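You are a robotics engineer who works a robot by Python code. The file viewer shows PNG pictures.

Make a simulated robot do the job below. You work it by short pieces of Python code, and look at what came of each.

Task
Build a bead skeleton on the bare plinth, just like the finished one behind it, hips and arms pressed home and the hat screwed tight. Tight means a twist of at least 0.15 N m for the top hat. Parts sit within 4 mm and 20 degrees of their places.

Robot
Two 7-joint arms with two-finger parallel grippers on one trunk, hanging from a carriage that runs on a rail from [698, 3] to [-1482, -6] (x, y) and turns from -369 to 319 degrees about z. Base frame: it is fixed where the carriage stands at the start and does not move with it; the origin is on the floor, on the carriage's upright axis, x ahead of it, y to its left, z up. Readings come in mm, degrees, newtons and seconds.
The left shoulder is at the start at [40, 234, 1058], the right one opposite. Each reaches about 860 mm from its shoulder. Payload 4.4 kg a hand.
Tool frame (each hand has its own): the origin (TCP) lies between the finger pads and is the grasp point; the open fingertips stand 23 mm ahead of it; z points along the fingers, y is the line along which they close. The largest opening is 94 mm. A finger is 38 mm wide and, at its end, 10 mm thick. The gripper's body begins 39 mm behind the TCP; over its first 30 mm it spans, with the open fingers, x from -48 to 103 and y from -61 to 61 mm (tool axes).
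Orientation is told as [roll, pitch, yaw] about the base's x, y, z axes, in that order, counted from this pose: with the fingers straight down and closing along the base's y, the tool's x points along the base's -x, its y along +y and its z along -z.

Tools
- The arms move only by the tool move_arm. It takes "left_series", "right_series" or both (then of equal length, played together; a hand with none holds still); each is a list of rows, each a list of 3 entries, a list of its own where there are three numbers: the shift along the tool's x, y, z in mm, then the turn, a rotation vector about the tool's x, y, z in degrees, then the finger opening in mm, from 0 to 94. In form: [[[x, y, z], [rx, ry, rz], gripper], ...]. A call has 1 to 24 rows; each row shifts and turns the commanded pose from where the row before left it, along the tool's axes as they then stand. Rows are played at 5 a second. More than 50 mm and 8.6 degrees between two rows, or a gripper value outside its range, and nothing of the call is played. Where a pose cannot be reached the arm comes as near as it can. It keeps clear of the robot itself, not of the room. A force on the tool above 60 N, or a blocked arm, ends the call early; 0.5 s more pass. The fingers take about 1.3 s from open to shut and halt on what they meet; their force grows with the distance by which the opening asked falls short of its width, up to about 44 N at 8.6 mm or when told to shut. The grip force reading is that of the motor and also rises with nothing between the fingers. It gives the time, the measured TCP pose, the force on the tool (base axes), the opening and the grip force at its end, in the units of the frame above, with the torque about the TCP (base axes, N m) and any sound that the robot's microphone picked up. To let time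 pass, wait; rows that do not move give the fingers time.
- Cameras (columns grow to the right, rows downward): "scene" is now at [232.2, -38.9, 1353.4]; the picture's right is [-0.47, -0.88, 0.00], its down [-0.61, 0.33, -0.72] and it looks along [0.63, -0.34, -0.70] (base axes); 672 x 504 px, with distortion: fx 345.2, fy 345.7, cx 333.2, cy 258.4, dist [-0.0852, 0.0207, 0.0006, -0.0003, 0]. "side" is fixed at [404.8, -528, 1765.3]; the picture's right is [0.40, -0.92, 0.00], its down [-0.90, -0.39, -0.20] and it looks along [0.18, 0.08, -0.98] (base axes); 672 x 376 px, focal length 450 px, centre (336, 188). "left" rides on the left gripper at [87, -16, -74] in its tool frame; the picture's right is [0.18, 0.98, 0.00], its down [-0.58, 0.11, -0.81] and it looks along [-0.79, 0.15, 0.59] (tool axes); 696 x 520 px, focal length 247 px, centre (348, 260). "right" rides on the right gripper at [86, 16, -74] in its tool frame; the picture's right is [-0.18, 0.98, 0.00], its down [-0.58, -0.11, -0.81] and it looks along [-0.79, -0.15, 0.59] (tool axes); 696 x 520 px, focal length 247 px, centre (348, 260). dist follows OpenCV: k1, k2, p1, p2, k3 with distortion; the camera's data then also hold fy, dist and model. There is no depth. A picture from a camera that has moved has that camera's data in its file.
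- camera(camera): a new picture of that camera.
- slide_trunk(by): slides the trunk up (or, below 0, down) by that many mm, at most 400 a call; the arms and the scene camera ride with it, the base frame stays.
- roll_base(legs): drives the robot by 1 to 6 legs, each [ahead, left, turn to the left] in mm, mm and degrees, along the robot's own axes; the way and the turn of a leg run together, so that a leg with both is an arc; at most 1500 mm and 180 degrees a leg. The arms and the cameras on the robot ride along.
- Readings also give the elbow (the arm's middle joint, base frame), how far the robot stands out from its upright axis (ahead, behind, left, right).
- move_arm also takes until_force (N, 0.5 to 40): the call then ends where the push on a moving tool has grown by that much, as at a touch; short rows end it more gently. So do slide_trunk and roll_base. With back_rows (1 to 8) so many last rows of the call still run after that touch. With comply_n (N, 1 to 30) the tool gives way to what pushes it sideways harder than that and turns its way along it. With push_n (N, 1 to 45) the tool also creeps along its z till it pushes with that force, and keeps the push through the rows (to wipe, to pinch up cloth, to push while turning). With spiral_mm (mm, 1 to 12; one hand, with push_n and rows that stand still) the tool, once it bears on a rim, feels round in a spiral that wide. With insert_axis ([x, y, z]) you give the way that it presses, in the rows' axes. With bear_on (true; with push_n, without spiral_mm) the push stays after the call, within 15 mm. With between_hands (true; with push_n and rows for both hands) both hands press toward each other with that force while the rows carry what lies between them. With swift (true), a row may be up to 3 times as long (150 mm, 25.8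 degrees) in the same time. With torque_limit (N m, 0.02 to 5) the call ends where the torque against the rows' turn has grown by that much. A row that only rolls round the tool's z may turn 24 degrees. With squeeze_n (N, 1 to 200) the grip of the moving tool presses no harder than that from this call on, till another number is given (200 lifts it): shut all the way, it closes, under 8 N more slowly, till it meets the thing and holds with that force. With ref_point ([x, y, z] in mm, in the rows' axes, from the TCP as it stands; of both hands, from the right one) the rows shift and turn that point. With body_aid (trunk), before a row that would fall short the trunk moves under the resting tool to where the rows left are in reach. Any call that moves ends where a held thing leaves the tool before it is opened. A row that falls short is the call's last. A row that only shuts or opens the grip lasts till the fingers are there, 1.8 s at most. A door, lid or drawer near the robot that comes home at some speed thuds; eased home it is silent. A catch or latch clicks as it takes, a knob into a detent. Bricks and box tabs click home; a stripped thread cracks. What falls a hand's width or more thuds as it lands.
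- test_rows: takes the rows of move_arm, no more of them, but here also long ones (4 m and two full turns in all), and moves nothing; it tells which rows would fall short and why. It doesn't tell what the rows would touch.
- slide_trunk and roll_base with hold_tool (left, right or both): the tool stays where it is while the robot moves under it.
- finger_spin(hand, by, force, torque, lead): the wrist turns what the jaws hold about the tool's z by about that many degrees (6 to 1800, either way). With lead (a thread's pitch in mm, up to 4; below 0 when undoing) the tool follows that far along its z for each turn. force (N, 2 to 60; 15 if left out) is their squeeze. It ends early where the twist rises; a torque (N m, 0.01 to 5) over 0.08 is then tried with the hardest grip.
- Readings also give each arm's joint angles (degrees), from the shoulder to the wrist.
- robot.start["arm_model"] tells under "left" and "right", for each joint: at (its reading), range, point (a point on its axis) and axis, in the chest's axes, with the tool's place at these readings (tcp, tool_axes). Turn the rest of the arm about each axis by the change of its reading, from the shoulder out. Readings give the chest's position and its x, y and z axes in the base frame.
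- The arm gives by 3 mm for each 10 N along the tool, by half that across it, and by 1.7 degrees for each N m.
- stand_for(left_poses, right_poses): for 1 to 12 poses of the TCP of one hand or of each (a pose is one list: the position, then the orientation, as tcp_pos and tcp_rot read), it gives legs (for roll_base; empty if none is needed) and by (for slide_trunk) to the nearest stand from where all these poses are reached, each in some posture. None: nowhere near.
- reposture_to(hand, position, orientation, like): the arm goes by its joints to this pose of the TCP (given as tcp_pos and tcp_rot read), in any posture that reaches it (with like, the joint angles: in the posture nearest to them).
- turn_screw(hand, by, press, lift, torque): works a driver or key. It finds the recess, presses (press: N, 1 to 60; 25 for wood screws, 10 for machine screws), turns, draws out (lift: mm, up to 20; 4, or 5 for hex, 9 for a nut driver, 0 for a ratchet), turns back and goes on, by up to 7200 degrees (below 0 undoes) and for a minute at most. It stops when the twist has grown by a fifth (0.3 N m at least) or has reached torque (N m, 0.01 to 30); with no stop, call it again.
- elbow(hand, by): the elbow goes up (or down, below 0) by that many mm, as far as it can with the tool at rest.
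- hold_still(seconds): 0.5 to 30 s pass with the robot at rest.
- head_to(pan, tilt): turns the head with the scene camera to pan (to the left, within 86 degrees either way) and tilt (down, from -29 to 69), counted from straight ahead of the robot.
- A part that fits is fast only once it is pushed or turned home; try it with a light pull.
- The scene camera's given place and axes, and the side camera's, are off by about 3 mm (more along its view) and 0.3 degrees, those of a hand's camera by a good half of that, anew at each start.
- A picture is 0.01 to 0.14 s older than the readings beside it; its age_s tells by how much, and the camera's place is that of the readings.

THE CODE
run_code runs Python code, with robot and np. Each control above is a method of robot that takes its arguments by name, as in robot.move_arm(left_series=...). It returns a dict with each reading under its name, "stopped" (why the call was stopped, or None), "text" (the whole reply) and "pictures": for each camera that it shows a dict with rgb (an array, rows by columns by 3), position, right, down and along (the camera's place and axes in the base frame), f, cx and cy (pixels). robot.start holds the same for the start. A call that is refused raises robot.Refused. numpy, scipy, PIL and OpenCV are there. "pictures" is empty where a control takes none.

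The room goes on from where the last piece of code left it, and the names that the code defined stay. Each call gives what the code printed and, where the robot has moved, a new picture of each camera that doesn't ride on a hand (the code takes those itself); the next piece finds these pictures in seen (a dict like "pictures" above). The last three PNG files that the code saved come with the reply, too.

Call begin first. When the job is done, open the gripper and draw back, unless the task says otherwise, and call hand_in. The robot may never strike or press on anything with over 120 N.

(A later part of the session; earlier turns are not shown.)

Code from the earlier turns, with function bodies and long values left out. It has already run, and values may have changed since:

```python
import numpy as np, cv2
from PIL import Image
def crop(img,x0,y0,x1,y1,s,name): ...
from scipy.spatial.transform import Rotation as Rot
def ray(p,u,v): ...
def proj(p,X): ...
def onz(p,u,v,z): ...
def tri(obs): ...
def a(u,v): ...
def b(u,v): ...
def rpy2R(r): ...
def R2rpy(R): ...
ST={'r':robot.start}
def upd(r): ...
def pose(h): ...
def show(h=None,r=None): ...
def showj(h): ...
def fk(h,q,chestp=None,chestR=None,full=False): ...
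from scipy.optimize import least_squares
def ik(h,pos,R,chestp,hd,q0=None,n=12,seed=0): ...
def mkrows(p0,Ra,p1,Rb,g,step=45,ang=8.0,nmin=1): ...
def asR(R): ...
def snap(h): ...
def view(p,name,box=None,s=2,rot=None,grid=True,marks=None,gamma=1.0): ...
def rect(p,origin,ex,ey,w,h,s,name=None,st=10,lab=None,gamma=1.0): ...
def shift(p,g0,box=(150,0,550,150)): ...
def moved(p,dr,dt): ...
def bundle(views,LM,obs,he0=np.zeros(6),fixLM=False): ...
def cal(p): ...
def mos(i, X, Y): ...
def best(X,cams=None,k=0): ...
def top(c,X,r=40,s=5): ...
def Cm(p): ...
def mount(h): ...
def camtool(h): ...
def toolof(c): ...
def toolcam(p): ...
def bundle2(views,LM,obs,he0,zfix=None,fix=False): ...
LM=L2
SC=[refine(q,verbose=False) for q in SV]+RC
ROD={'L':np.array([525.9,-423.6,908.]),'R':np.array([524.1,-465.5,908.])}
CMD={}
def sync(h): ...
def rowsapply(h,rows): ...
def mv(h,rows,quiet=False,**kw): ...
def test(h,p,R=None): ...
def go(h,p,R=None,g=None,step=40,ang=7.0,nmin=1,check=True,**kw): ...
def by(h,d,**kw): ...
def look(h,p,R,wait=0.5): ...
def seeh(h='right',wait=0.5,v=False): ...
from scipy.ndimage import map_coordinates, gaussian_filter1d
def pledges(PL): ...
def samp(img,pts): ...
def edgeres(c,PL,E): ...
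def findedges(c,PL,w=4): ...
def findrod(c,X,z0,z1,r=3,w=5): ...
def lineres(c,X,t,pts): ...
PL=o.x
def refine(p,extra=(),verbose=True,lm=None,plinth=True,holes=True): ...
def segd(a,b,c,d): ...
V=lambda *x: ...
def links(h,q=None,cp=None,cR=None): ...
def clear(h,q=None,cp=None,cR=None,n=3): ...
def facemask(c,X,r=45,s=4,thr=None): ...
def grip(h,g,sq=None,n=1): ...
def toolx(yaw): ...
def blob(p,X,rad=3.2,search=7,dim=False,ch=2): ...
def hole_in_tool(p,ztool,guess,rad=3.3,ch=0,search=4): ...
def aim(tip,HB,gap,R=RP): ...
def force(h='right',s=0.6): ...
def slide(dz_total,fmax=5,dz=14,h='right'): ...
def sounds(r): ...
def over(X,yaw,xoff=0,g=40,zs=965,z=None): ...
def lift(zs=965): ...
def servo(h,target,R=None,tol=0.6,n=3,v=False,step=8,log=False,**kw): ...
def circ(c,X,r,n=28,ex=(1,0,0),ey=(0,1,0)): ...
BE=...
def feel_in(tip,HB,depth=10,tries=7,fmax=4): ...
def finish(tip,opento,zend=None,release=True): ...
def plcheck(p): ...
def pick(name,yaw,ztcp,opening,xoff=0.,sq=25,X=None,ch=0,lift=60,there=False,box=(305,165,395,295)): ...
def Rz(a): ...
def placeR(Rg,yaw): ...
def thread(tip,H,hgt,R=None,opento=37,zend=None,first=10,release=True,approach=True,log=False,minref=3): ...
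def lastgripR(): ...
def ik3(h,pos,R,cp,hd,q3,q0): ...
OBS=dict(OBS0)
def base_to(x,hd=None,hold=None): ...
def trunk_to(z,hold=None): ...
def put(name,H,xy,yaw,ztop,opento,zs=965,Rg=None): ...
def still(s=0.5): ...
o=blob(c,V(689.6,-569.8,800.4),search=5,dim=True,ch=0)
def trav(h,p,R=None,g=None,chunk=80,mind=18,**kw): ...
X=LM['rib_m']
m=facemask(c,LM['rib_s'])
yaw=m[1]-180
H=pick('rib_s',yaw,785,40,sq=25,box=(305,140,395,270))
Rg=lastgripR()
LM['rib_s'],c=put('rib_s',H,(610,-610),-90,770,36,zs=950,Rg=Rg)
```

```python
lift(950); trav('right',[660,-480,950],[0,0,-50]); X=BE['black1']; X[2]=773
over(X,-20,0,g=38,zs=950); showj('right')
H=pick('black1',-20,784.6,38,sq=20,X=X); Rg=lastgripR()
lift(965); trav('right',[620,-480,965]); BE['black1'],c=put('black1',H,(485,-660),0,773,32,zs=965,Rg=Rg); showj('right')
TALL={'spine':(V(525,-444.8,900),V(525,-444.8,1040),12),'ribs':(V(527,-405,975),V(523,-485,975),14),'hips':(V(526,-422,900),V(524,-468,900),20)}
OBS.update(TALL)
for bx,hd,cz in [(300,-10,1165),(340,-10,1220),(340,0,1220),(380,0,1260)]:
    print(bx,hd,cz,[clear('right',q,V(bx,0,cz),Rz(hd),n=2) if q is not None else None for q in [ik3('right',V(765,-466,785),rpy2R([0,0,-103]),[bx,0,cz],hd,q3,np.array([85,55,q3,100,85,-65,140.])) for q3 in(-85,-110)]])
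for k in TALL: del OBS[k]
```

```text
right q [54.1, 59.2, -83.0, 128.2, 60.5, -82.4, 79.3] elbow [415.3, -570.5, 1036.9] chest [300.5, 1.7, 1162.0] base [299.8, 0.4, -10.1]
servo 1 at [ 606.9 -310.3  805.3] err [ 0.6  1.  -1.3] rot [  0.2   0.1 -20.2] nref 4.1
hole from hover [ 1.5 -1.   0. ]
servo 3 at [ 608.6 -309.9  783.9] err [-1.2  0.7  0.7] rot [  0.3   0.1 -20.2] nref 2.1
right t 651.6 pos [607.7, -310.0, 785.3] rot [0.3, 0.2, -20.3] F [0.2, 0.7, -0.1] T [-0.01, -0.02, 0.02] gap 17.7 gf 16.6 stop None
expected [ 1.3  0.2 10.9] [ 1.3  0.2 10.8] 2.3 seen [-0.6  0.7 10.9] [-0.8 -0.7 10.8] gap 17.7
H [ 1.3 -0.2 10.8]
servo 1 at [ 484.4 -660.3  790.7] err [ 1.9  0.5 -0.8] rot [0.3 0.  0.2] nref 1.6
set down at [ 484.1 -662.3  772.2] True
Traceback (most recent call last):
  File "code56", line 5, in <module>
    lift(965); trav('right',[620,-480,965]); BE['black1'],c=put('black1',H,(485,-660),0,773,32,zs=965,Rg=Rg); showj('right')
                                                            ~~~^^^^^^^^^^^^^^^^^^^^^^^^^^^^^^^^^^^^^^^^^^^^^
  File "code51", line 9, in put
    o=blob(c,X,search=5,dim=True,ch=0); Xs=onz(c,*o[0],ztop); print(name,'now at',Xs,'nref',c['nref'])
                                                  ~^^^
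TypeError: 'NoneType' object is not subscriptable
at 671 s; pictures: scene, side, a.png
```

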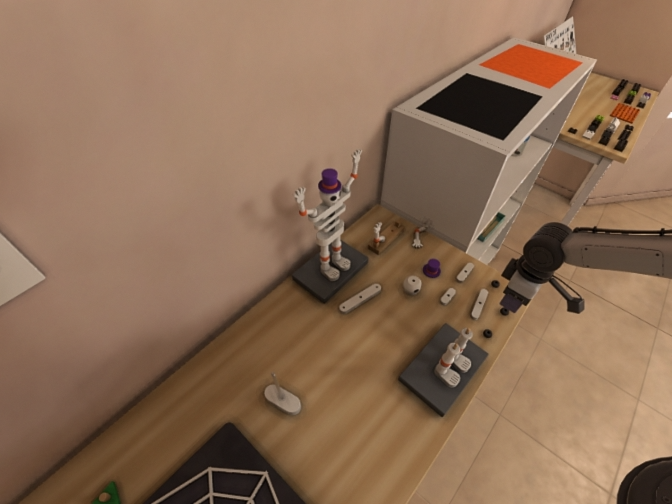

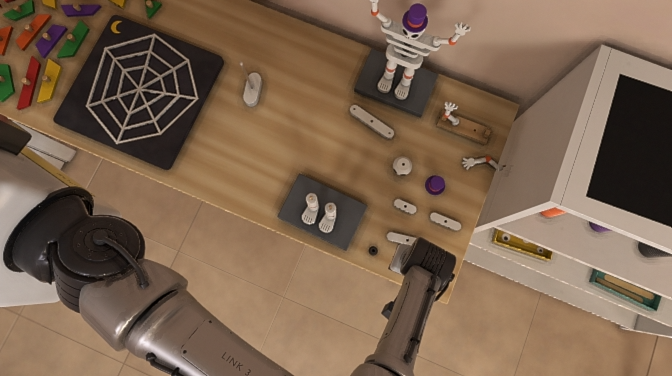

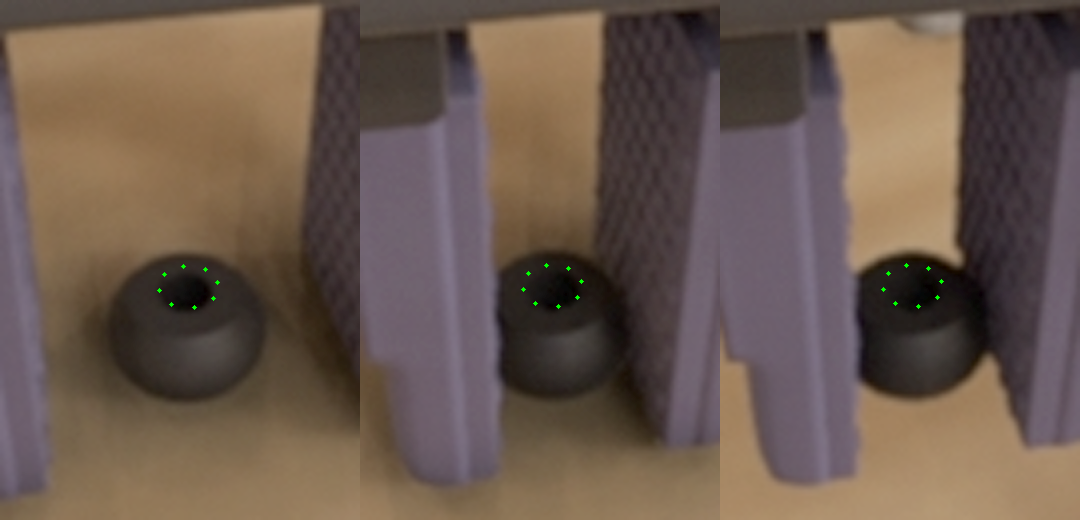

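```python
def beadpos(c,X,zc=766.4,r=17):
    C=V(X[0],X[1],zc); d=C-c['position']; d/=np.linalg.norm(d); e1=np.cross(d,[0,0,1]); e1/=np.linalg.norm(e1); e2=np.cross(d,e1)
    A=np.arange(-r,r+.01,.2);aa,bb=np.meshgrid(A,A); XX=C+aa[...,None]*e1+bb[...,None]*e2
    uv=proj(c,XX.reshape(-1,3)).reshape(aa.shape+(2,)).astype(np.float32); im=cv2.remap(c['rgb'],uv[...,0],uv[...,1],cv2.INTER_LINEAR).astype(float)
    m=((im[...,0]-im[...,2]<24)&(im[...,0]<105)&(im[...,2]<=im[...,1]+3)).astype(np.uint8); m=cv2.morphologyEx(m,cv2.MORPH_OPEN,np.ones((7,7),np.uint8)); m=cv2.morphologyEx(m,cv2.MORPH_CLOSE,np.ones((9,9),np.uint8))
    n,lab=cv2.connectedComponents(m); k=lab[len(A)//2,len(A)//2]
    if k==0: return None
    m=lab==k; Q=C+aa[m].mean()*e1+bb[m].mean()*e2; dd=Q-c['position']; Q=c['position']+dd*(zc-c['position'][2])/dd[2]
    return Q,np.ptp(aa[m]),np.ptp(bb[m])
p,c,_=seeh(); print(beadpos(c,V(484,-662,0)),c['nref'])
for n in('black2','black3'):
    for k in range(2): print(n,BE[n],beadpos(best(BE[n],k=k),BE[n]))
BE['black1']=V(*beadpos(c,V(484,-662,0))[0][:2],772.8)
TALL={'spine':(V(525,-444.8,900),V(525,-444.8,1040),12),'ribs':(V(527,-405,975),V(523,-485,975),14),'hips':(V(526,-422,900),V(524,-468,900),20)}
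OBS.update(TALL)
for bx,hd,cz in [(300,-10,1165),(340,-10,1220),(340,0,1220),(380,0,1260)]:
    print(bx,hd,cz,[clear('right',q,V(bx,0,cz),Rz(hd),n=2) if q is not None else None for q in [ik3('right',V(765,-466,785),rpy2R([0,0,-103]),[bx,0,cz],hd,q3,np.array([85,55,q3,100,85,-65,140.])) for q3 in(-85,-110)]])
for k in TALL: del OBS[k]
```

```text
(array([ 483.8, -661.8,  766.4]), np.float64(19.199999999999932), np.float64(17.999999999999936)) 3.1
black2 [ 489.6 -580.8  772.8] (array([ 490.1, -580.1,  766.4]), np.float64(18.199999999999935), np.float64(17.799999999999937))
black2 [ 489.6 -580.8  772.8] (array([ 489.6, -580.1,  766.4]), np.float64(19.39999999999993), np.float64(17.999999999999936))
black3 [ 536.8 -723.4  773. ] (array([ 537.2, -722. ,  766.4]), np.float64(15.399999999999945), np.float64(13.399999999999952))
black3 [ 536.8 -723.4  773. ] (array([ 537. , -721.9,  766.4]), np.float64(16.99999999999994), np.float64(15.799999999999944))
300 -10 1165 [[(9, 'fore', 'ribs'), (23, 'wrist', 'model')], [(23, 'wrist', 'model'), (33, 'wrist', 'modelribs')]]
340 -10 1220 [[(23, 'wrist', 'model'), (32, 'fore', 'ribs')], [(22, 'wrist', 'model'), (32, 'wrist', 'modelribs')]]
340 0 1220 [[(21, 'wrist', 'model'), (31, 'wrist', 'modelribs')], [(21, 'wrist', 'model'), (31, 'wrist', 'modelribs')]]
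380 0 1260 [[(20, 'wrist', 'model'), (31, 'wrist', 'modelribs')], [(19, 'wrist', 'model'), (30, 'wrist', 'modelribs')]]
at 671 s; pictures: scene, side
```

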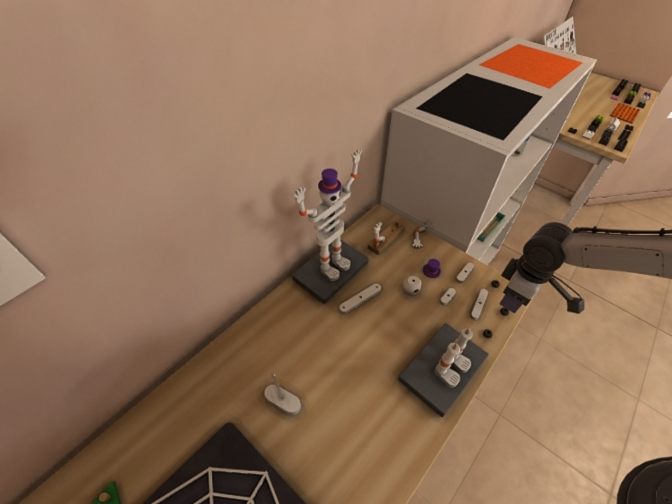

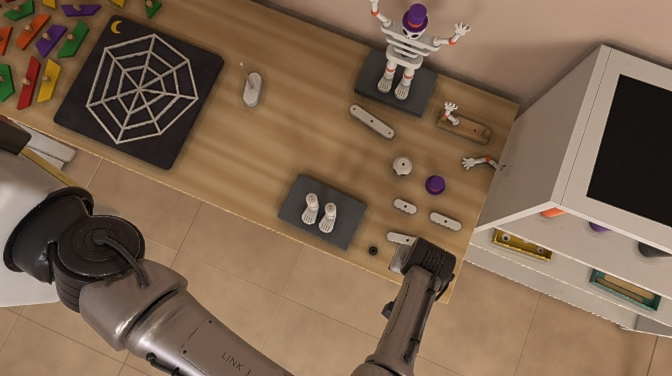

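```python
BE['black2']=V(489.8,-580.3,772.8); BE['black3']=V(537,-722.3,772.8)
lift(965); trav('right',[620,-540,965],[0,0,-30]); base_to(340)
trav('right',[720,-470,930],[0,0,-103],g=42); X=LM['shoulder']; trav('right',[X[0]-30,X[1],860]); trav('right',[X[0],X[1],815]); showj('right')
SHL,SHR=LM.pop('shL'),LM.pop('shR'); yaw=np.degrees(np.arctan2(*(SHL-SHR)[1::-1]))-180; print(yaw,np.linalg.norm(SHL-SHR))
H=pick('shoulder',yaw,785,42,sq=25,box=(305,140,395,270)); Rg=lastgripR()
by('right',[-30,0,0]); trav('right',[735,-520,870]); LM['shoulder'],c=put('shoulder',H,(749,-598),-90,772,38,zs=870,Rg=Rg); showj('right'); print(facemask(c,LM['shoulder'],r=70))
```

```text
base [339.9, -0.1, -10.5] None 
least clearance (24, 'wrist', 'model')
right q [55.1, 59.3, -72.3, 95.3, 71.6, -79.1, 127.5] elbow [467.4, -569.6, 1047.3] chest [340.4, 1.9, 1162.8] base [340.0, -0.1, -10.5]
-103.17085670057476 100.2106984803807
servo 1 at [ 766.3 -465.1  805.9] err [-1.2 -0.8 -3. ] rot [   0.    -0.  -102.7] nref 1.3
hole from hover [0.7 0.9 0. ]
servo 2 at [ 765.3 -466.1  786.4] err [-0.2  0.2 -1.4] rot [   0.    -0.1 -102.8] nref 0.4
right t 690.5 pos [765.9, -464.1, 787.0] rot [-0.1, 0.2, -102.9] F [-0.7, -0.4, 1.0] T [0.0, -0.01, 0.04] gap 21.0 gf 25.5 stop None
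expected [ 0.2 -0.2 14.5] [ 0.1 -0.3 14.4] 0 seen [ 0.3 -0.6 14.5] [ 0.2 -0.4 14.4] gap 21.0
H [ 0.1 -0.3 14.4]
servo 1 at [ 746.7 -597.3  791.8] err [ 2.7 -0.8  0.7] rot [  0.2  -0.2 -89.8] nref 3.0
set down at [ 746.5 -597.6  772.4] True
shoulder now at [ 746.2 -597.5  772. ] nref 3.0
right q [55.5, 66.4, -69.3, 82.2, 78.2, -77.0, 94.3] elbow [429.9, -591.5, 1072.7] chest [340.4, 0.3, 1162.7] base [340.0, -0.1, -10.5]
(array([ 0.1, -0.2]), np.float64(89.77536663185326), array([ 21.7, 113.9]))
at 705 s; pictures: scene, side, a.png, b.png
```

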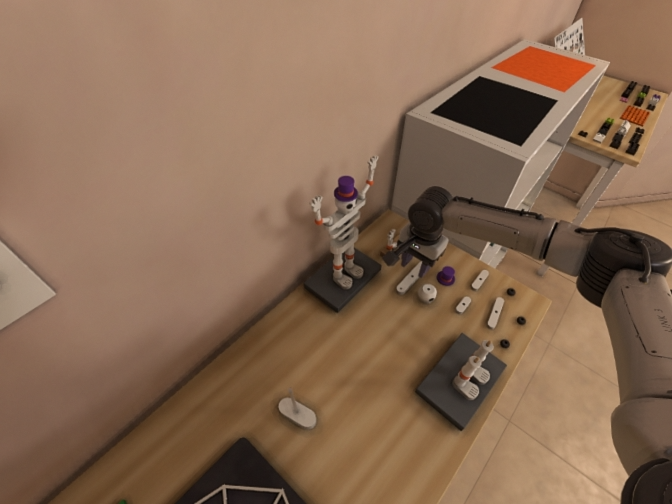

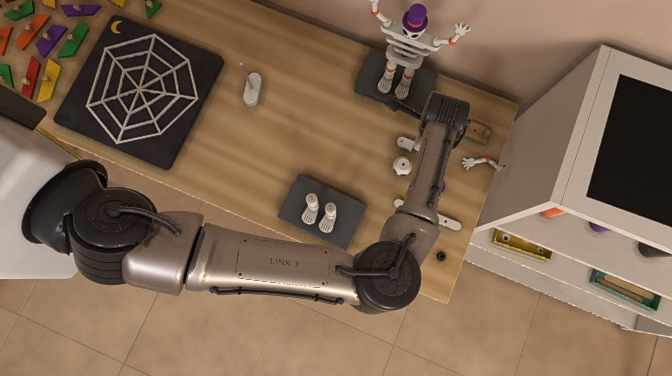

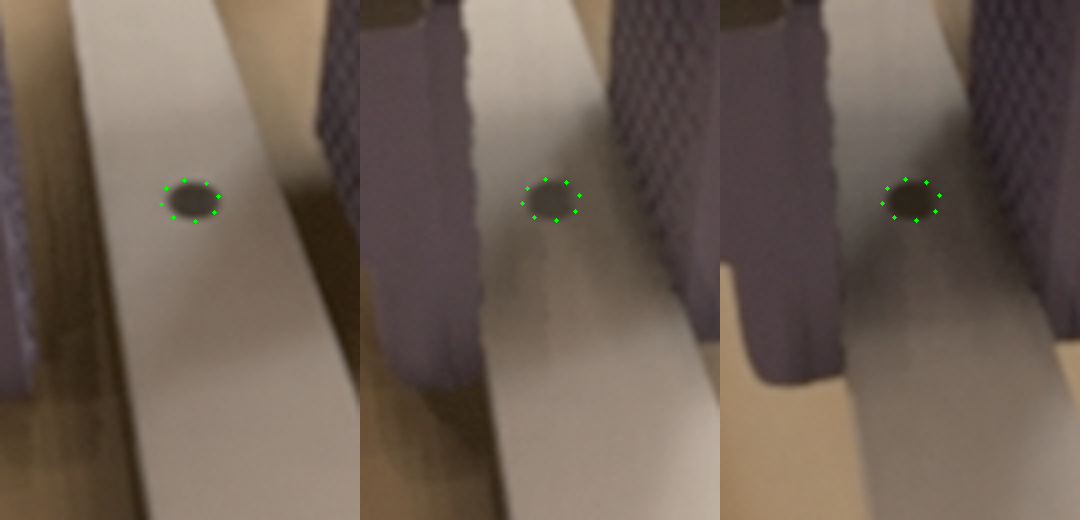

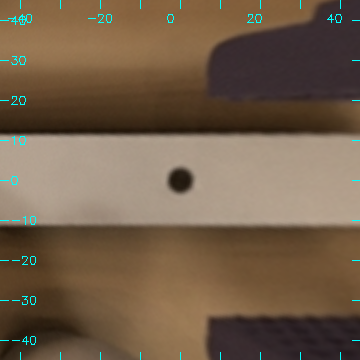

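```python
lift(900); trav('right',[690,-560,965],[0,0,-50]); base_to(290)
LM['shL']=LM['shoulder']+[0,50,0]; LM['shR']=LM['shoulder']+[0,-50,0]
SW=[]
for p,R in [([640,-560,950],[0,0,-40]),([600,-600,930],[0,0,0]),([570,-520,965],[0,0,-30]),([600,-480,965],[0,0,-80]),([560,-450,975],[0,0,-5])]:
    trav('right',p,R); still(); SW.append(snap('right'))
def refit_lm(views,names):
    cs=[refine(p,verbose=False) for p in views]
    for it in range(2):
        obs=[]
        for i,c in enumerate(cs):
            for n in LM:
                o=blob(c,LM[n],rad=2.4 if n in('shL','shR') else 3.2,search=4)
                if o is not None: obs.append((i,n,o[0]))
        EE=[findedges(c,PL) for c in cs]; base=[cal(p) for p in views]; nv=len(views)
        def f(x):
            dv=x[:6*nv].reshape(nv,6); dl=dict(zip(names,x[6*nv:].reshape(-1,2))); cams=[moved(b_,d[:3]/1000,d[3:]) for b_,d in zip(base,dv)]
            return np.concatenate([(proj(cams[i],LM[n]+(np.r_[dl[n],0] if n in dl else 0))-uv)/.12 for i,n,uv in obs]+[edgeres(c,PL,E)/.5 for c,E in zip(cams,EE) if E]+[dv[:,:3].ravel(),dv[:,3:].ravel()/.7,x[6*nv:]/5])
        o=least_squares(f,np.zeros(6*nv+2*len(names)),loss='soft_l1',f_scale=1.5)
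        for n,d in zip(names,o.x[6*nv:].reshape(-1,2)): LM[n]=LM[n]+np.r_[d,0]; print(n,d,sum(1 for t in obs if t[1]==n),end='; ')
        print('rms',np.std(o.fun)); cs=[moved(b_,d[:3]/1000,d[3:]) for b_,d in zip(base,o.x[:6*nv].reshape(nv,6))]
    return cs
SWc=refit_lm(SW,['rib_s','rib_m','shoulder','shL','shR','skull'])
print(LM)
HV=[]
trav('right',[640,-330,965],[0,0,0],g=50); r=upd(robot.elbow(hand='right',by=70)); showj('right')
for p,R in [([700,-200,960],[0,0,0]),([727,-178,950],[0,0,-78]),([727,-178,950],[0,0,50])]:
    trav('right',p,R); pp,c,_=seeh(v=True); HV.append(c)
ims=[rect(c,[727,-178,784],[0,-1,0],[1,0,0],(-45,45),(-50,50),5) for c in HV]
im2=[]
for c in HV:
    u=proj(c,[726,-178,900]); im2.append(view(c,None,(u[0]-22,u[1]-25,u[0]+23,u[1]+25),10,rot=True)[:500,:450])
Image.fromarray(np.vstack([np.hstack(ims),np.hstack(im2)])).save('a.png')
```

```text
base [290.9, 0.3, -10.3] None 
rib_s [0.  0.1] 5; rib_m [-0.6  0.3] 5; shoulder [0.8 0.1] 2; shL [0.7 0.4] 3; shR [ 0.7 -0. ] 4; skull [0.4 0.2] 3; rms 0.38675354475904244
rib_s [ 0. -0.] 5; rib_m [ 0. -0.] 5; shoulder [0. 0.] 2; shL [ 0. -0.] 3; shR [ 0. -0.] 4; skull [ 0. -0.] 3; rms 0.3870023041567722
{'rib_l': array([ 540.6, -642.1,  770. ]), 'skull': array([ 689. , -569.5,  800.4]), 'rib_m': array([ 612.5, -705.4,  770. ]), 'rib_s': array([ 609.2, -610.3,  770. ]), 'shoulder': array([ 747. , -597.5,  772. ]), 'shL': array([ 746.9, -547.1,  772. ]), 'shR': array([ 746.9, -647.6,  772. ])}
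right q [83.3, 61.7, -89.8, 127.6, 84.1, -87.6, 55.7] elbow [432.3, -582.2, 1144.5] chest [291.8, 2.7, 1167.3] base [290.6, 0.3, -10.3]
refine 3 holes 0 [0, 0] corr [-0.4  0.6 -0.5  1.2  0.3  0.6] rms 0.98
refine 0 holes [ 0 21  0  0] [0, 0] corr [ 0.4  0.8  0.2  0.7 -0.5  0.4] rms 0.33
no landmarks
at 739 s; pictures: scene, side, a.png
```

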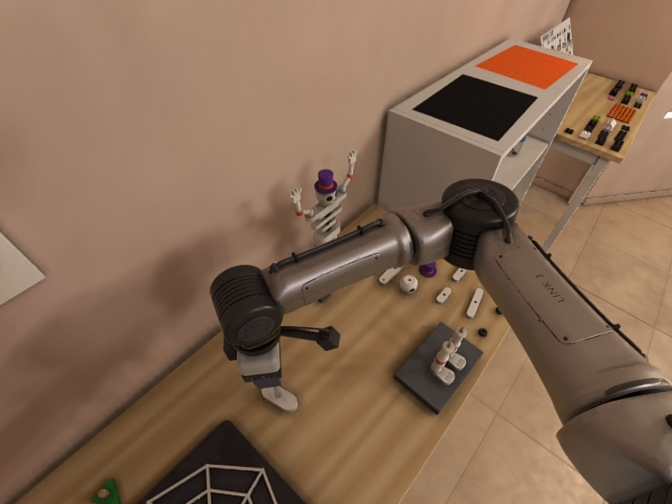

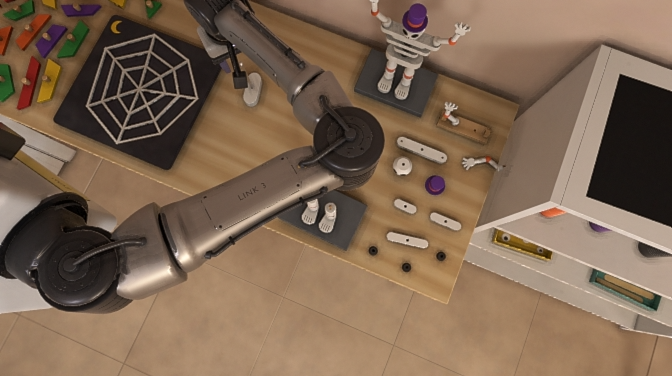

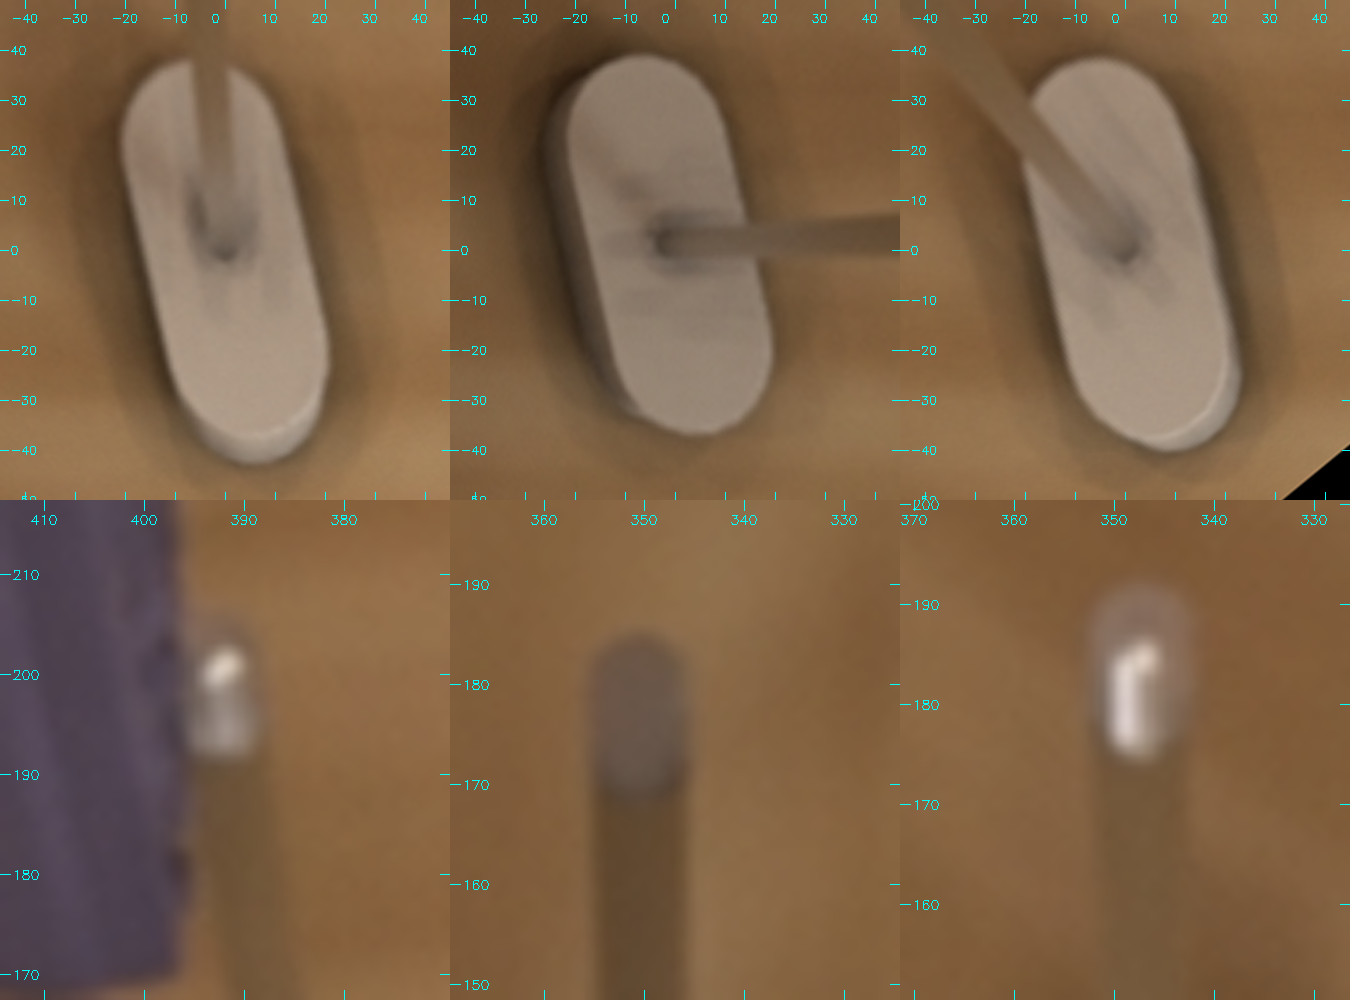

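```python
def stadium(L,W,n=56):
    r=W/2;a=L/2-r;per=4*a+2*np.pi*r;out=[]
    for s in np.arange(n)*per/n:
        if s<2*a: out.append((-a+s,-r,0,-1))
        elif s<2*a+np.pi*r: t=(s-2*a)/r-np.pi/2; out.append((a+r*np.cos(t),r*np.sin(t),np.cos(t),np.sin(t)))
        elif s<4*a+np.pi*r: out.append((a-(s-2*a-np.pi*r),r,0,1))
        else: t=(s-4*a-np.pi*r)/r+np.pi/2; out.append((-a+r*np.cos(t),r*np.sin(t),np.cos(t),np.sin(t)))
    return np.array(out)
def stadpts(x,n=56):
    """x: cx,cy,ztop,yaw,L,W,h -> top points, normals"""
    S=stadium(x[4],x[5],n); R=Rz(x[3]); Z=np.zeros((len(S),1))
    return np.hstack([S[:,:2],Z])@R.T+x[:3], np.hstack([S[:,2:],Z])@R.T
def stadedges(c,x,w=3.5,bottom=True,mincon=18):
    Pt,N=stadpts(x); out=[]; T=np.arange(-w-2,w+2.01,.25)
    for i,(X,n) in enumerate(zip(Pt,N)):
        d=c['position']-X; f=d[:2]@n[:2]/np.linalg.norm(d); lo=f>0
        if lo and not bottom: continue
        X=X-[0,0,x[6]*lo]; uv=proj(c,X)
        if not(8<uv[0]<688 and 8<uv[1]<285): continue
        t=proj(c,X+np.cross([0,0,1],n)*.5)-uv; t/=np.linalg.norm(t); nn=np.array([-t[1],t[0]])
        if nn@(proj(c,X+n)-uv)<0: nn=-nn
        S=np.mean([samp(c['rgb'],uv+t*k+T[:,None]*nn) for k in(-.7,0,.7)],0); ins=S[:6].mean(0); ou=S[-6:].mean(0)
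        if ins[2]-ou[2]<mincon or ins[2]/ins[0]<.68 or ins[2]>ins[1] or ou[2]>ou[1]+2: continue
        g=gaussian_filter1d((S[:,2]/255)**2.2,2.5,order=1); j=g[6:-6].argmin()+6
        if j in(6,len(g)-7): continue
        out.append((i,lo,uv+(T[j]+.125*(g[j-1]-g[j+1])/(g[j-1]-2*g[j]+g[j+1]))*nn,nn))
    return out
def stadres(c,x,E):
    if not E: return np.zeros(0)
    Pt,N=stadpts(x); X=np.array([Pt[i]-[0,0,x[6]*lo] for i,lo,_,_ in E]); uv=np.atleast_2d(proj(c,X))
    return ((uv-np.array([e[2] for e in E]))*np.array([e[3] for e in E])).sum(1)
def fitstad(cams,x,free,w=4,bottom=True,table=None):
    x=np.array(x,float)
    for it in range(3):
        EE=[stadedges(c,x,w if it==0 else 2.5,bottom) for c in cams]
        def mk(v):
            y=x.copy(); y[free]=v
            if table is not None: y[6]=y[2]-table
            return y
        o=least_squares(lambda v:np.concatenate([stadres(c,mk(v),E) for c,E in zip(cams,EE)]),x[free],loss='soft_l1',f_scale=.3); x=mk(o.x)
    print('stadium',x.round(2).tolist(),[len(E) for E in EE],'rms %.2f'%np.std(o.fun)); return x
HIP=fitstad(HV+[SC[i] for i in(0,1,2,3)],[727.7,-177.3,783,12.5,76,32,23],[0,1,2,3,4,5],bottom=False,table=760)
for c in HV: fitstad([c],HIP,[0,1,3],bottom=False)
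def pix(c,i,X,Y):
    _,u,v=c['inv'](X-450*i,Y-500); return (c,u,v)
print('tip',tri([pix(HV[1],1,639,650),pix(HV[2],2,1143,600),(SC[3],*(np.array([696,310])-1-np.array([777-696,459-310])))]))
```

```text
stadium [728.28, -177.53, 780.81, 13.17, 76.86, 32.56, 20.81] [25, 30, 25, 18, 26, 27, 28] rms 0.29
stadium [728.3, -177.93, 780.81, 12.61, 76.86, 32.56, 20.81] [39] rms 0.24
stadium [728.05, -177.55, 780.81, 13.01, 76.86, 32.56, 20.81] [30] rms 0.23
stadium [728.31, -177.32, 780.81, 13.44, 76.86, 32.56, 20.81] [25] rms 0.24
tip (array([ 727.7, -178.1,  908.3]), [0.5, 2.1, 2.3])
at 739 s; pictures: none, as the robot has not moved
```

```python
del OBS['spine0']
HIP[[0,1,3]]=[728.2,-177.6,13.0]; HIP[2]=781.3; HIP[6]=21.3
R=rpy2R([0,0,-77]); trav('right',[728.2,-177.6,950],R,g=30)
def hiprel():
    still(); p=snap('right'); c=cal(p); x=fitstad([c],HIP,[0,1,3],bottom=False); tp,tR=toolof(c); print('   hips - tcp',x[:3]-tp,R2rpy(tR)); return x,tp,tR,p
x,tp,tR,p=hiprel(); by('right',[x[0]-tp[0],x[1]-tp[1],900-tp[2]],step=8)
for k in range(4):
    x,tp,tR,p=hiprel(); e=V(x[0]-tp[0],x[1]-tp[1],877-tp[2])
    if np.abs(e[:2]).max()<.6 and abs(e[2])<1.5: break
    r=by('right',e*[.7,.7,1],step=4,nmin=2,until_force=4)
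i0=view(p,None,(270,70,430,290),2.5,rot=True,grid=False)
grip('right',0,sq=200); still(); show('right'); x,tp,tR,p=hiprel(); i1=view(p,None,(270,70,430,290),2.5,rot=True,grid=False)
Rg=tR; HT=tR.T@(x[:3]-tp); hyaw=x[3]-R2rpy(tR)[2]; print('in tool',HT,hyaw)
by('right',[0,0,10],step=3); by('right',[0,0,40]); F,T=force(); print(F,T); p=snap('right'); i2=view(p,None,(270,70,430,290),2.5,rot=True,grid=False)
Image.fromarray(np.hstack([i0,i1,i2])).save('a.png')
```

```text
stadium [726.46, -176.63, 781.3, 13.03, 76.86, 32.56, 21.3] [30] rms 0.22
   hips - tcp [  -0.5    2.3 -168.6] [ -0.1   0.2 -76.7]
stadium [728.97, -174.93, 781.3, 13.05, 76.86, 32.56, 21.3] [30] rms 0.26
   hips - tcp [   0.     1.6 -117.4] [  0.    0.3 -76.7]
stadium [727.53, -176.86, 781.3, 13.03, 76.86, 32.56, 21.3] [30] rms 0.25
   hips - tcp [  1.4  -1.8 -97. ] [  0.1   0.2 -76.6]
stadium [726.5, -176.37, 781.3, 13.05, 76.86, 32.56, 21.3] [30] rms 0.26
   hips - tcp [ -0.3  -0.3 -96.2] [  0.    0.2 -76.7]
right t 752.5 pos [727.5, -174.1, 877.6] rot [0.0, 0.1, -76.7] F [-0.3, -0.2, 0.9] T [-0.01, -0.01, -0.01] gap 5.3 gf 44.3 stop None
stadium [726.42, -176.39, 781.3, 13.04, 76.86, 32.56, 21.3] [30] rms 0.26
   hips - tcp [ -0.4  -0.3 -96.1] [  0.    0.2 -76.7]
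in tool [-0.5 -0.5 96.1] 89.6917413046678
[ 0.  -0.6 -0.5] [-0.  0.  0.]
at 755 s; pictures: scene, side, a.png
```

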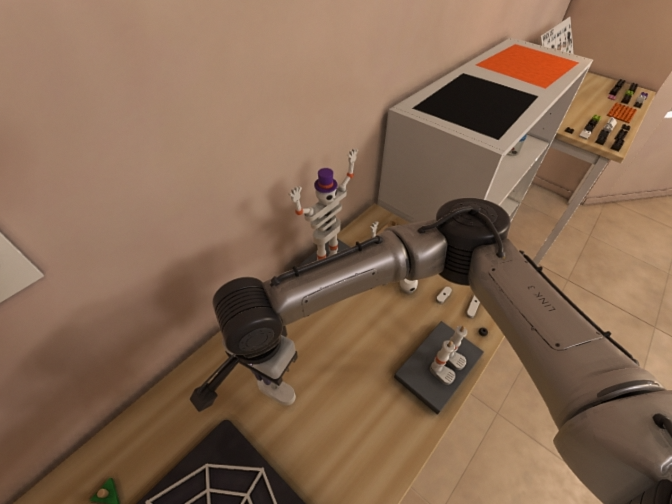

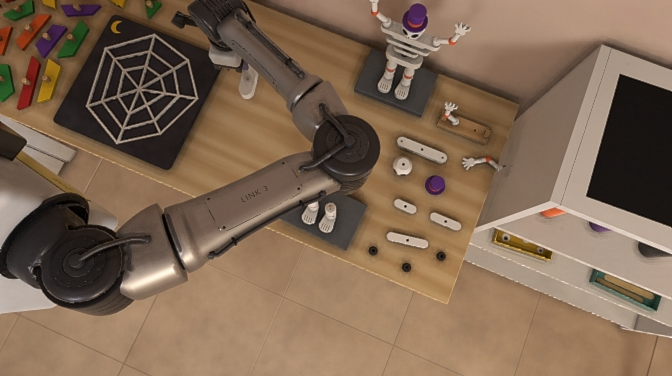

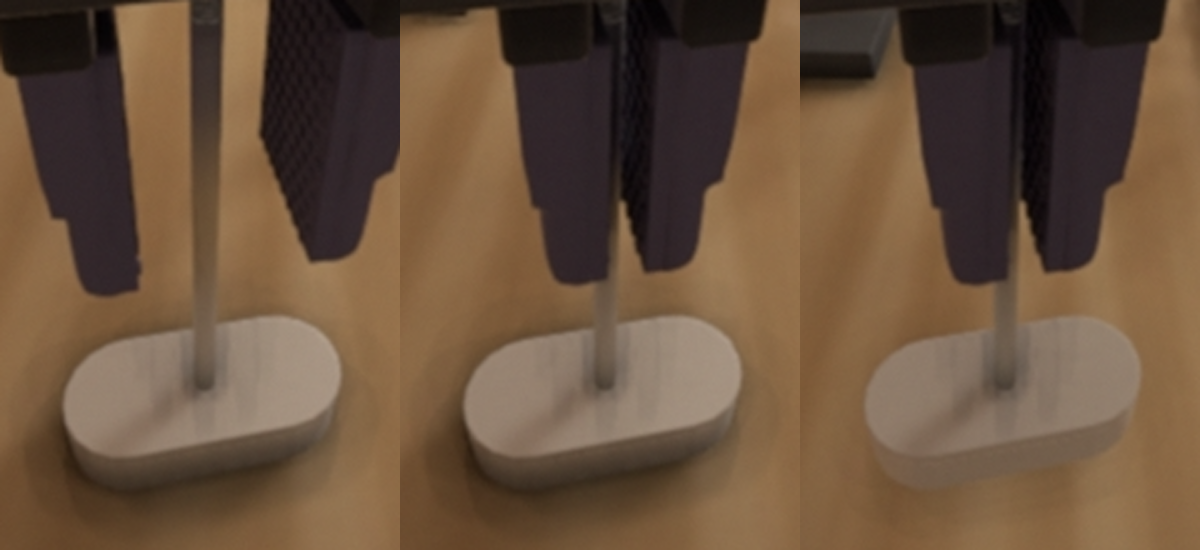

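```python
trav('right',[690,-260,980]); trunk_to(1215,hold='right')
YP=np.degrees(np.arctan2(*(ROD['L']-ROD['R'])[1::-1]))-90; print(YP)
RH=placeR(Rg,YP+90-hyaw); MID=(ROD['L']+ROD['R'])/2; HB=HT+Rg.T@V(0,0,-21.3)
trav('right',[660,-330,1050],RH); showj('right'); trav('right',aim(MID,HB,22,RH),RH); showj('right')
servo('right',aim(MID,HB,10,RH),RH,n=1,step=4,v=True)
p,c,(tp,tR)=servo('right',aim(MID,HB,3,RH),RH,n=8,tol=.45,step=2,until_force=3); plcheck(p)
T=tp+tR@HT; x=fitstad([c],[*T,R2rpy(tR)[2]+hyaw,*HIP[4:]],[0,1,3]); print('pred',T,R2rpy(tR)[2]+hyaw,'target',MID,YP+90)
Pt,_=stadpts(x)
view(p,'a.png',(250,30,450,200),5,rot=True,marks=list(proj(c,Pt[::2]))+[proj(c,ROD['L']),proj(c,ROD['R'])])
```

```text
chest [291.4, 1.8, 1213.2] None
-2.663165464062928
right q [84.8, 59.6, -83.9, 124.8, 89.0, -92.8, 57.1] elbow [447.0, -575.9, 1197.1] chest [291.4, 1.9, 1213.2] base [290.6, 0.3, -10.3]
right q [81.0, 91.7, -81.7, 138.0, 89.8, -89.4, 38.4] elbow [239.5, -609.7, 1215.2] chest [291.6, 1.8, 1213.2] base [290.7, 0.3, -10.2]
refine 6 holes [ 0  0 16 25] [0, 0] corr [-0.3  2.   0.1  0.9 -0.  -0.3] rms 0.34
refine 5 holes [ 0  0 14 25] [0, 0] corr [-0.8 -0.1 -1.1 -0.7  0.6 -0.1] rms 0.35
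servo 1 at [ 524.7 -444.9 1036.4] err [-0.   0.6 -0.9] rot [ 0.1  0.3 -2.4] nref 8.9
servo 7 at [ 524.8 -444.8 1028.5] err [-0.1  0.4 -0. ] rot [ 0.1  0.2 -2.4] nref 9.1
plinth seems moved by [-1.   0.4  0.3]
stadium [525.08, -445.14, 932.3, 87.18, 76.86, 32.56, 21.3] [49] rms 0.80
pred [ 524.9 -445.   932.3] 87.28573403979478 target [ 524.9 -444.8  908. ] 87.33683453593707
at 777 s; pictures: scene, side, a.png
```

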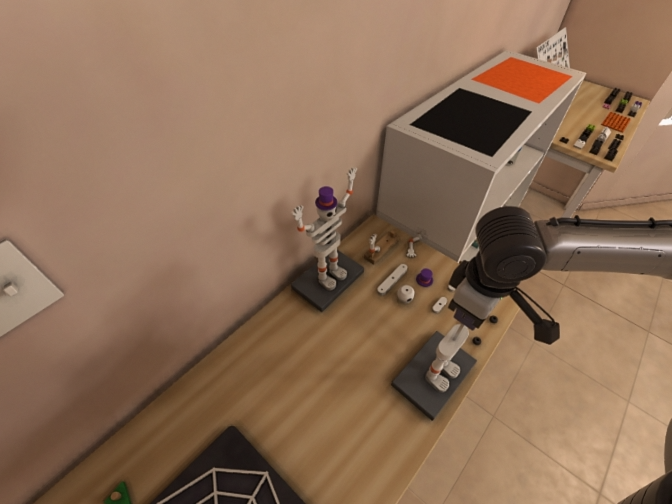

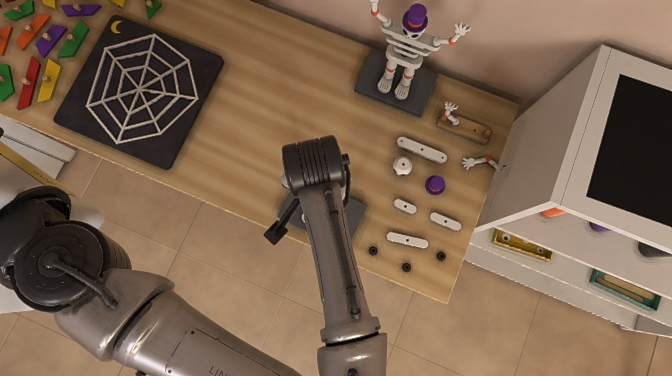

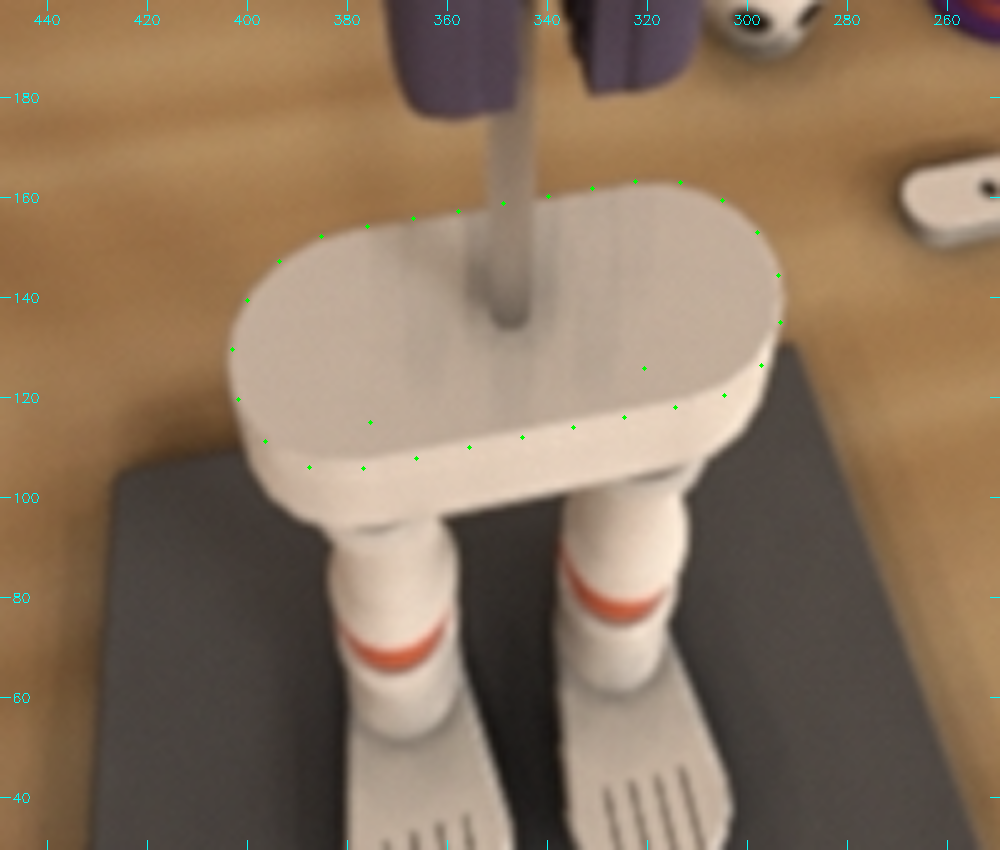

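```python
def status(HB,tip):
    F,T=force(); p,c,(tp,tR)=seeh(wait=0); e=tp+tR@HB-tip; print('  e',e,'F',F,'T',np.round(T,2).tolist()); return p,c,e,F
r=by('right',[0,0,-12],step=.6,until_force=4,quiet=True); print(r['stopped'],sounds(r)); p,c,e,F=status(HB,MID)
view(p,'a.png',(250,30,450,200),3,rot=True)
```

```text
None []
  e [-0.8  0.1 -7.6] F [-0.1  0.1 -0.8] T [-0.01, -0.02, 0.0]
at 782 s; pictures: scene, side, a.png
```

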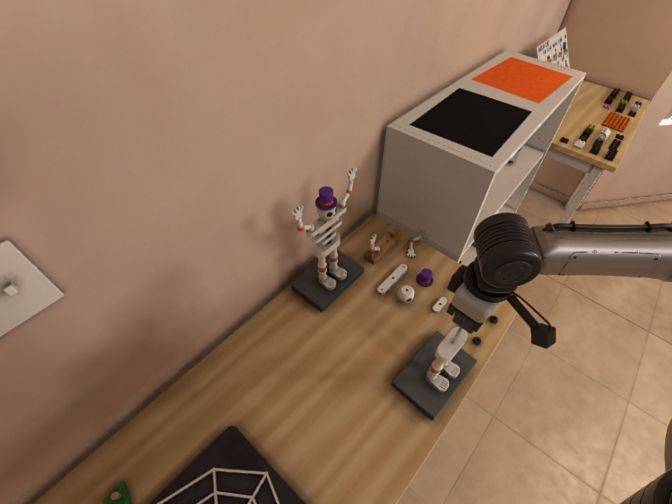

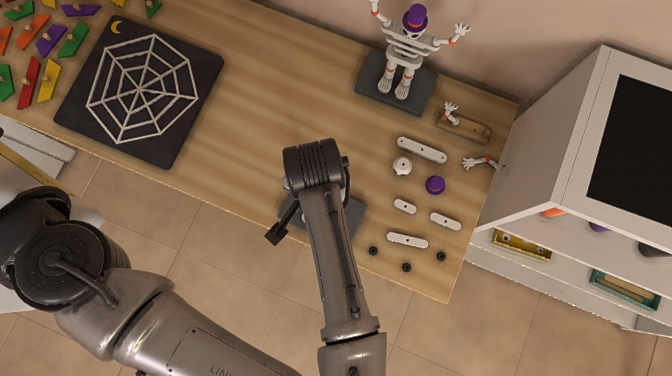

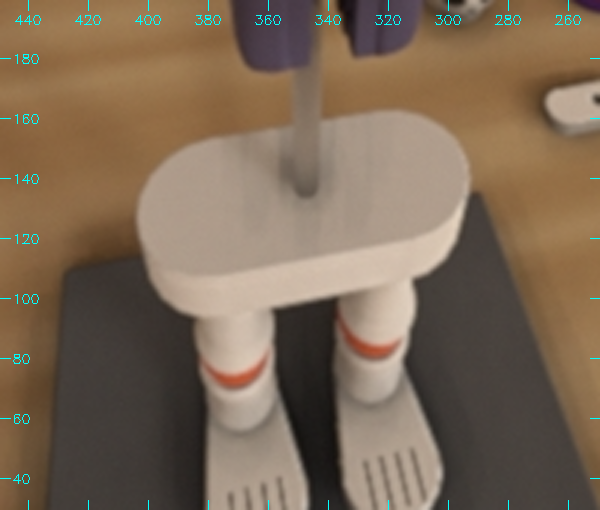

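```python
for k in range(14):
    lat=np.clip(F[:2]*.15,-.6,.6)*(np.abs(F[:2])>1.2)
    r=by('right',[lat[0],lat[1],-1.8],step=.6,until_force=12,quiet=True); s=sounds(r)
    if r['stopped'] or s: print(r['stopped'],s)
    p,c,e,F=status(HB,MID)
    if F[2]>30 or np.hypot(*F[:2])>8: break
view(p,'a.png',(250,30,450,200),3,rot=True); show('right')
```

```text
e [-0.5  0.  -9.5] F [ 0.8 -0.6 -0.7] T [-0.02, -0.04, -0.03]
  e [ -0.6   0.6 -12.4] F [ 0.5 -0.4 -1.2] T [0.01, 0.01, 0.01]
None ['heard: snap']
  e [ -0.9   0.1 -14.1] F [-0.5 -0.9 -2.1] T [-0.02, -0.02, -0.05]
  e [ -0.9   0.1 -14.1] F [-1.5 -1.4  2.4] T [0.02, 0.03, 0.0]
  e [ -0.8   0.  -14.2] F [-1.   1.5  8.7] T [-0.02, 0.05, -0.01]
OFF by [-2.1  0.8  6.2] 0.1300354815911375
  e [ -0.7   0.  -14.2] F [-3.6  1.5 13.5] T [-0.02, 0.09, -0.01]
OFF by [-1.6  0.5  8. ] 0.1300354815911375
  e [ -0.7   0.  -14.2] F [-4.3  2.4 21.6] T [-0.01, 0.12, 0.06]
OFF by [-1.   0.2  9.6] 0.2884543646499431
  e [ -0.2   0.  -14.4] F [ 0.2  1.8 24.7] T [0.01, 0.08, 0.03]
OFF by [ 0.2 -0.5 11.4] 0.4866836688147299
  e [  0.    0.  -15.3] F [-1.7 -0.4 26.5] T [0.0, -0.02, -0.01]
OFF by [0.1 0.2 9.7] 0.4866836688147299
  e [  0.3   0.  -17.4] F [-1.3  0.5 24.9] T [0.04, -0.05, 0.01]
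OFF by [ 1.1 -0.1 10. ] 0.5010850079009171
  e [  0.4  -0.1 -19.4] F [-2.4  1.  25.1] T [0.05, -0.05, -0.01]
OFF by [ 0.6 -0.2  9.9] 0.5197395479292406
  e [  0.6   0.1 -21.5] F [-0.2 -1.5 25.5] T [0.02, -0.01, 0.0]
OFF by [ 1.8 -1.3 10.3] 0.4866836688147299
  e [  0.6   0.  -22.2] F [-0.8  2.2 26.1] T [0.02, -0.02, 0.01]
OFF by [ 1.4 -0.2 10.9] 0.4876864547620992
  e [  0.6   0.  -22.9] F [-0.1 -0.2 27.6] T [0.06, -0.01, 0.0]
right t 804.5 pos [524.9, -443.9, 1001.9] rot [0.0, -0.3, -2.3] F [-0.1, -0.2, 27.6] T [0.06, -0.01, 0.0] gap 4.7 gf 44.2 stop None
at 804 s; pictures: scene, side, a.png
```

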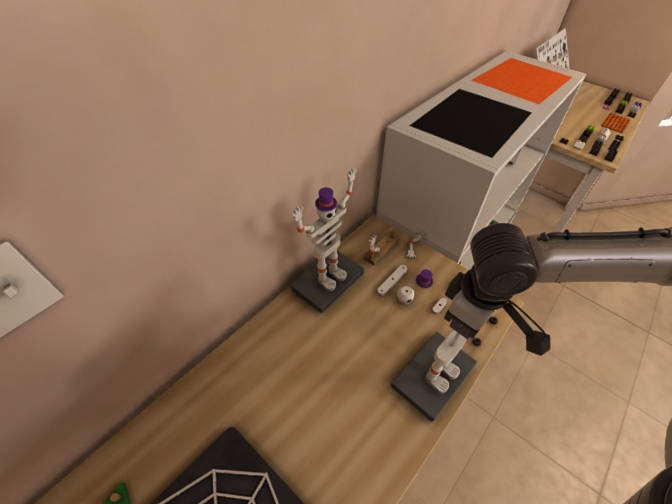

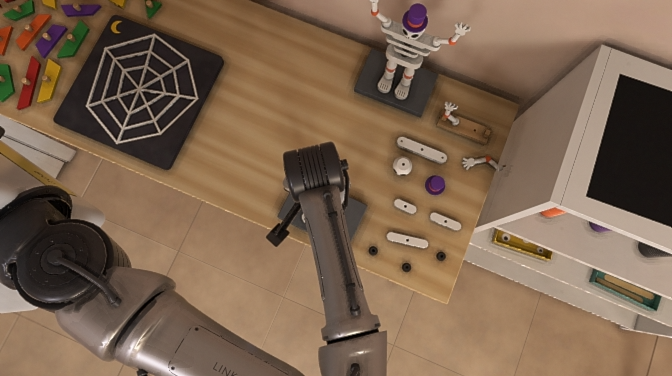

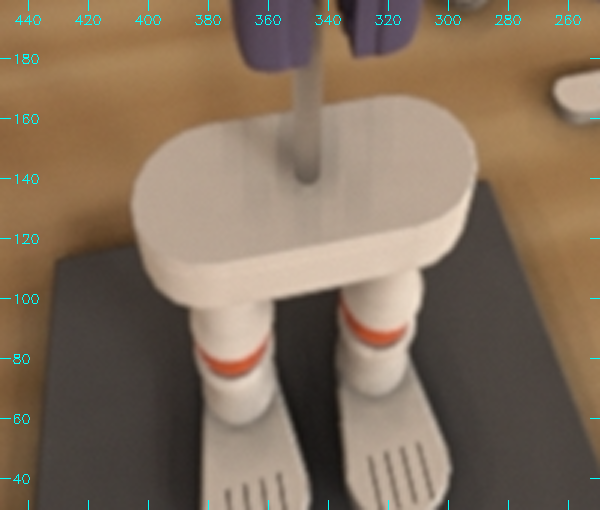

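```python
for d in (5,3,1.5,1,.7,.7,.7,.7):
    lat=np.clip(F[:2]*.15,-.6,.6)*(np.abs(F[:2])>1.2)
    r=mv('right',mkrows(*CMD['right'],CMD['right'][0]+[lat[0],lat[1],d],CMD['right'][1],0,step=.7)); p,c,e,F=status(HB,MID)
    if F[2]<-3.5: break
by('right',[0,0,-1]); F,T=force(); print(F)
grip('right',30); still(); sync('right'); by('right',[0,0,75],step=10,until_force=5); p,c,(tp,tR)=seeh(v=True); plcheck(p)
x=fitstad([c],[*MID[:2],915.5,87.3,*HIP[4:]],[0,1,3])
view(p,'a.png',(250,0,450,230),4,rot=True)
```

```text
e [  0.7   0.  -22.9] F [ 3.1  0.8 18.2] T [-0.02, -0.05, -0.02]
  e [  0.4   0.1 -22.9] F [ 3.5 -2.7  7.8] T [-0.01, -0.13, 0.02]
  e [  0.4   0.1 -22.9] F [ 3.  -0.9  5.5] T [-0.02, -0.13, 0.02]
  e [  0.4   0.1 -23. ] F [ 1.6 -2.7  3.8] T [-0.04, -0.17, 0.02]
  e [  0.3   0.  -23. ] F [ 0.6 -2.3  2.1] T [0.01, -0.24, 0.02]
  e [  0.2   0.  -23. ] F [ 0.7 -2.5  3.4] T [-0.03, -0.18, -0.01]
  e [  0.1   0.  -22.9] F [ 3.3 -1.2 -0.8] T [0.0, -0.2, -0.02]
  e [  0.1   0.  -22.9] F [ 2.6  0.9 -3.5] T [-0.04, -0.17, -0.02]
[ 2.7  0.7 -3. ]
refine 5 holes [ 1  0 16 25] [0, 0] corr [-0.9  0.8 -0.8 -0.5  1.5 -1.5] rms 0.51
plinth seems moved by [-0.4  0.5  0.6]
stadium [524.14, -444.5, 915.5, 86.96, 76.86, 32.56, 21.3] [48] rms 0.54
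at 822 s; pictures: scene, side, a.png
```

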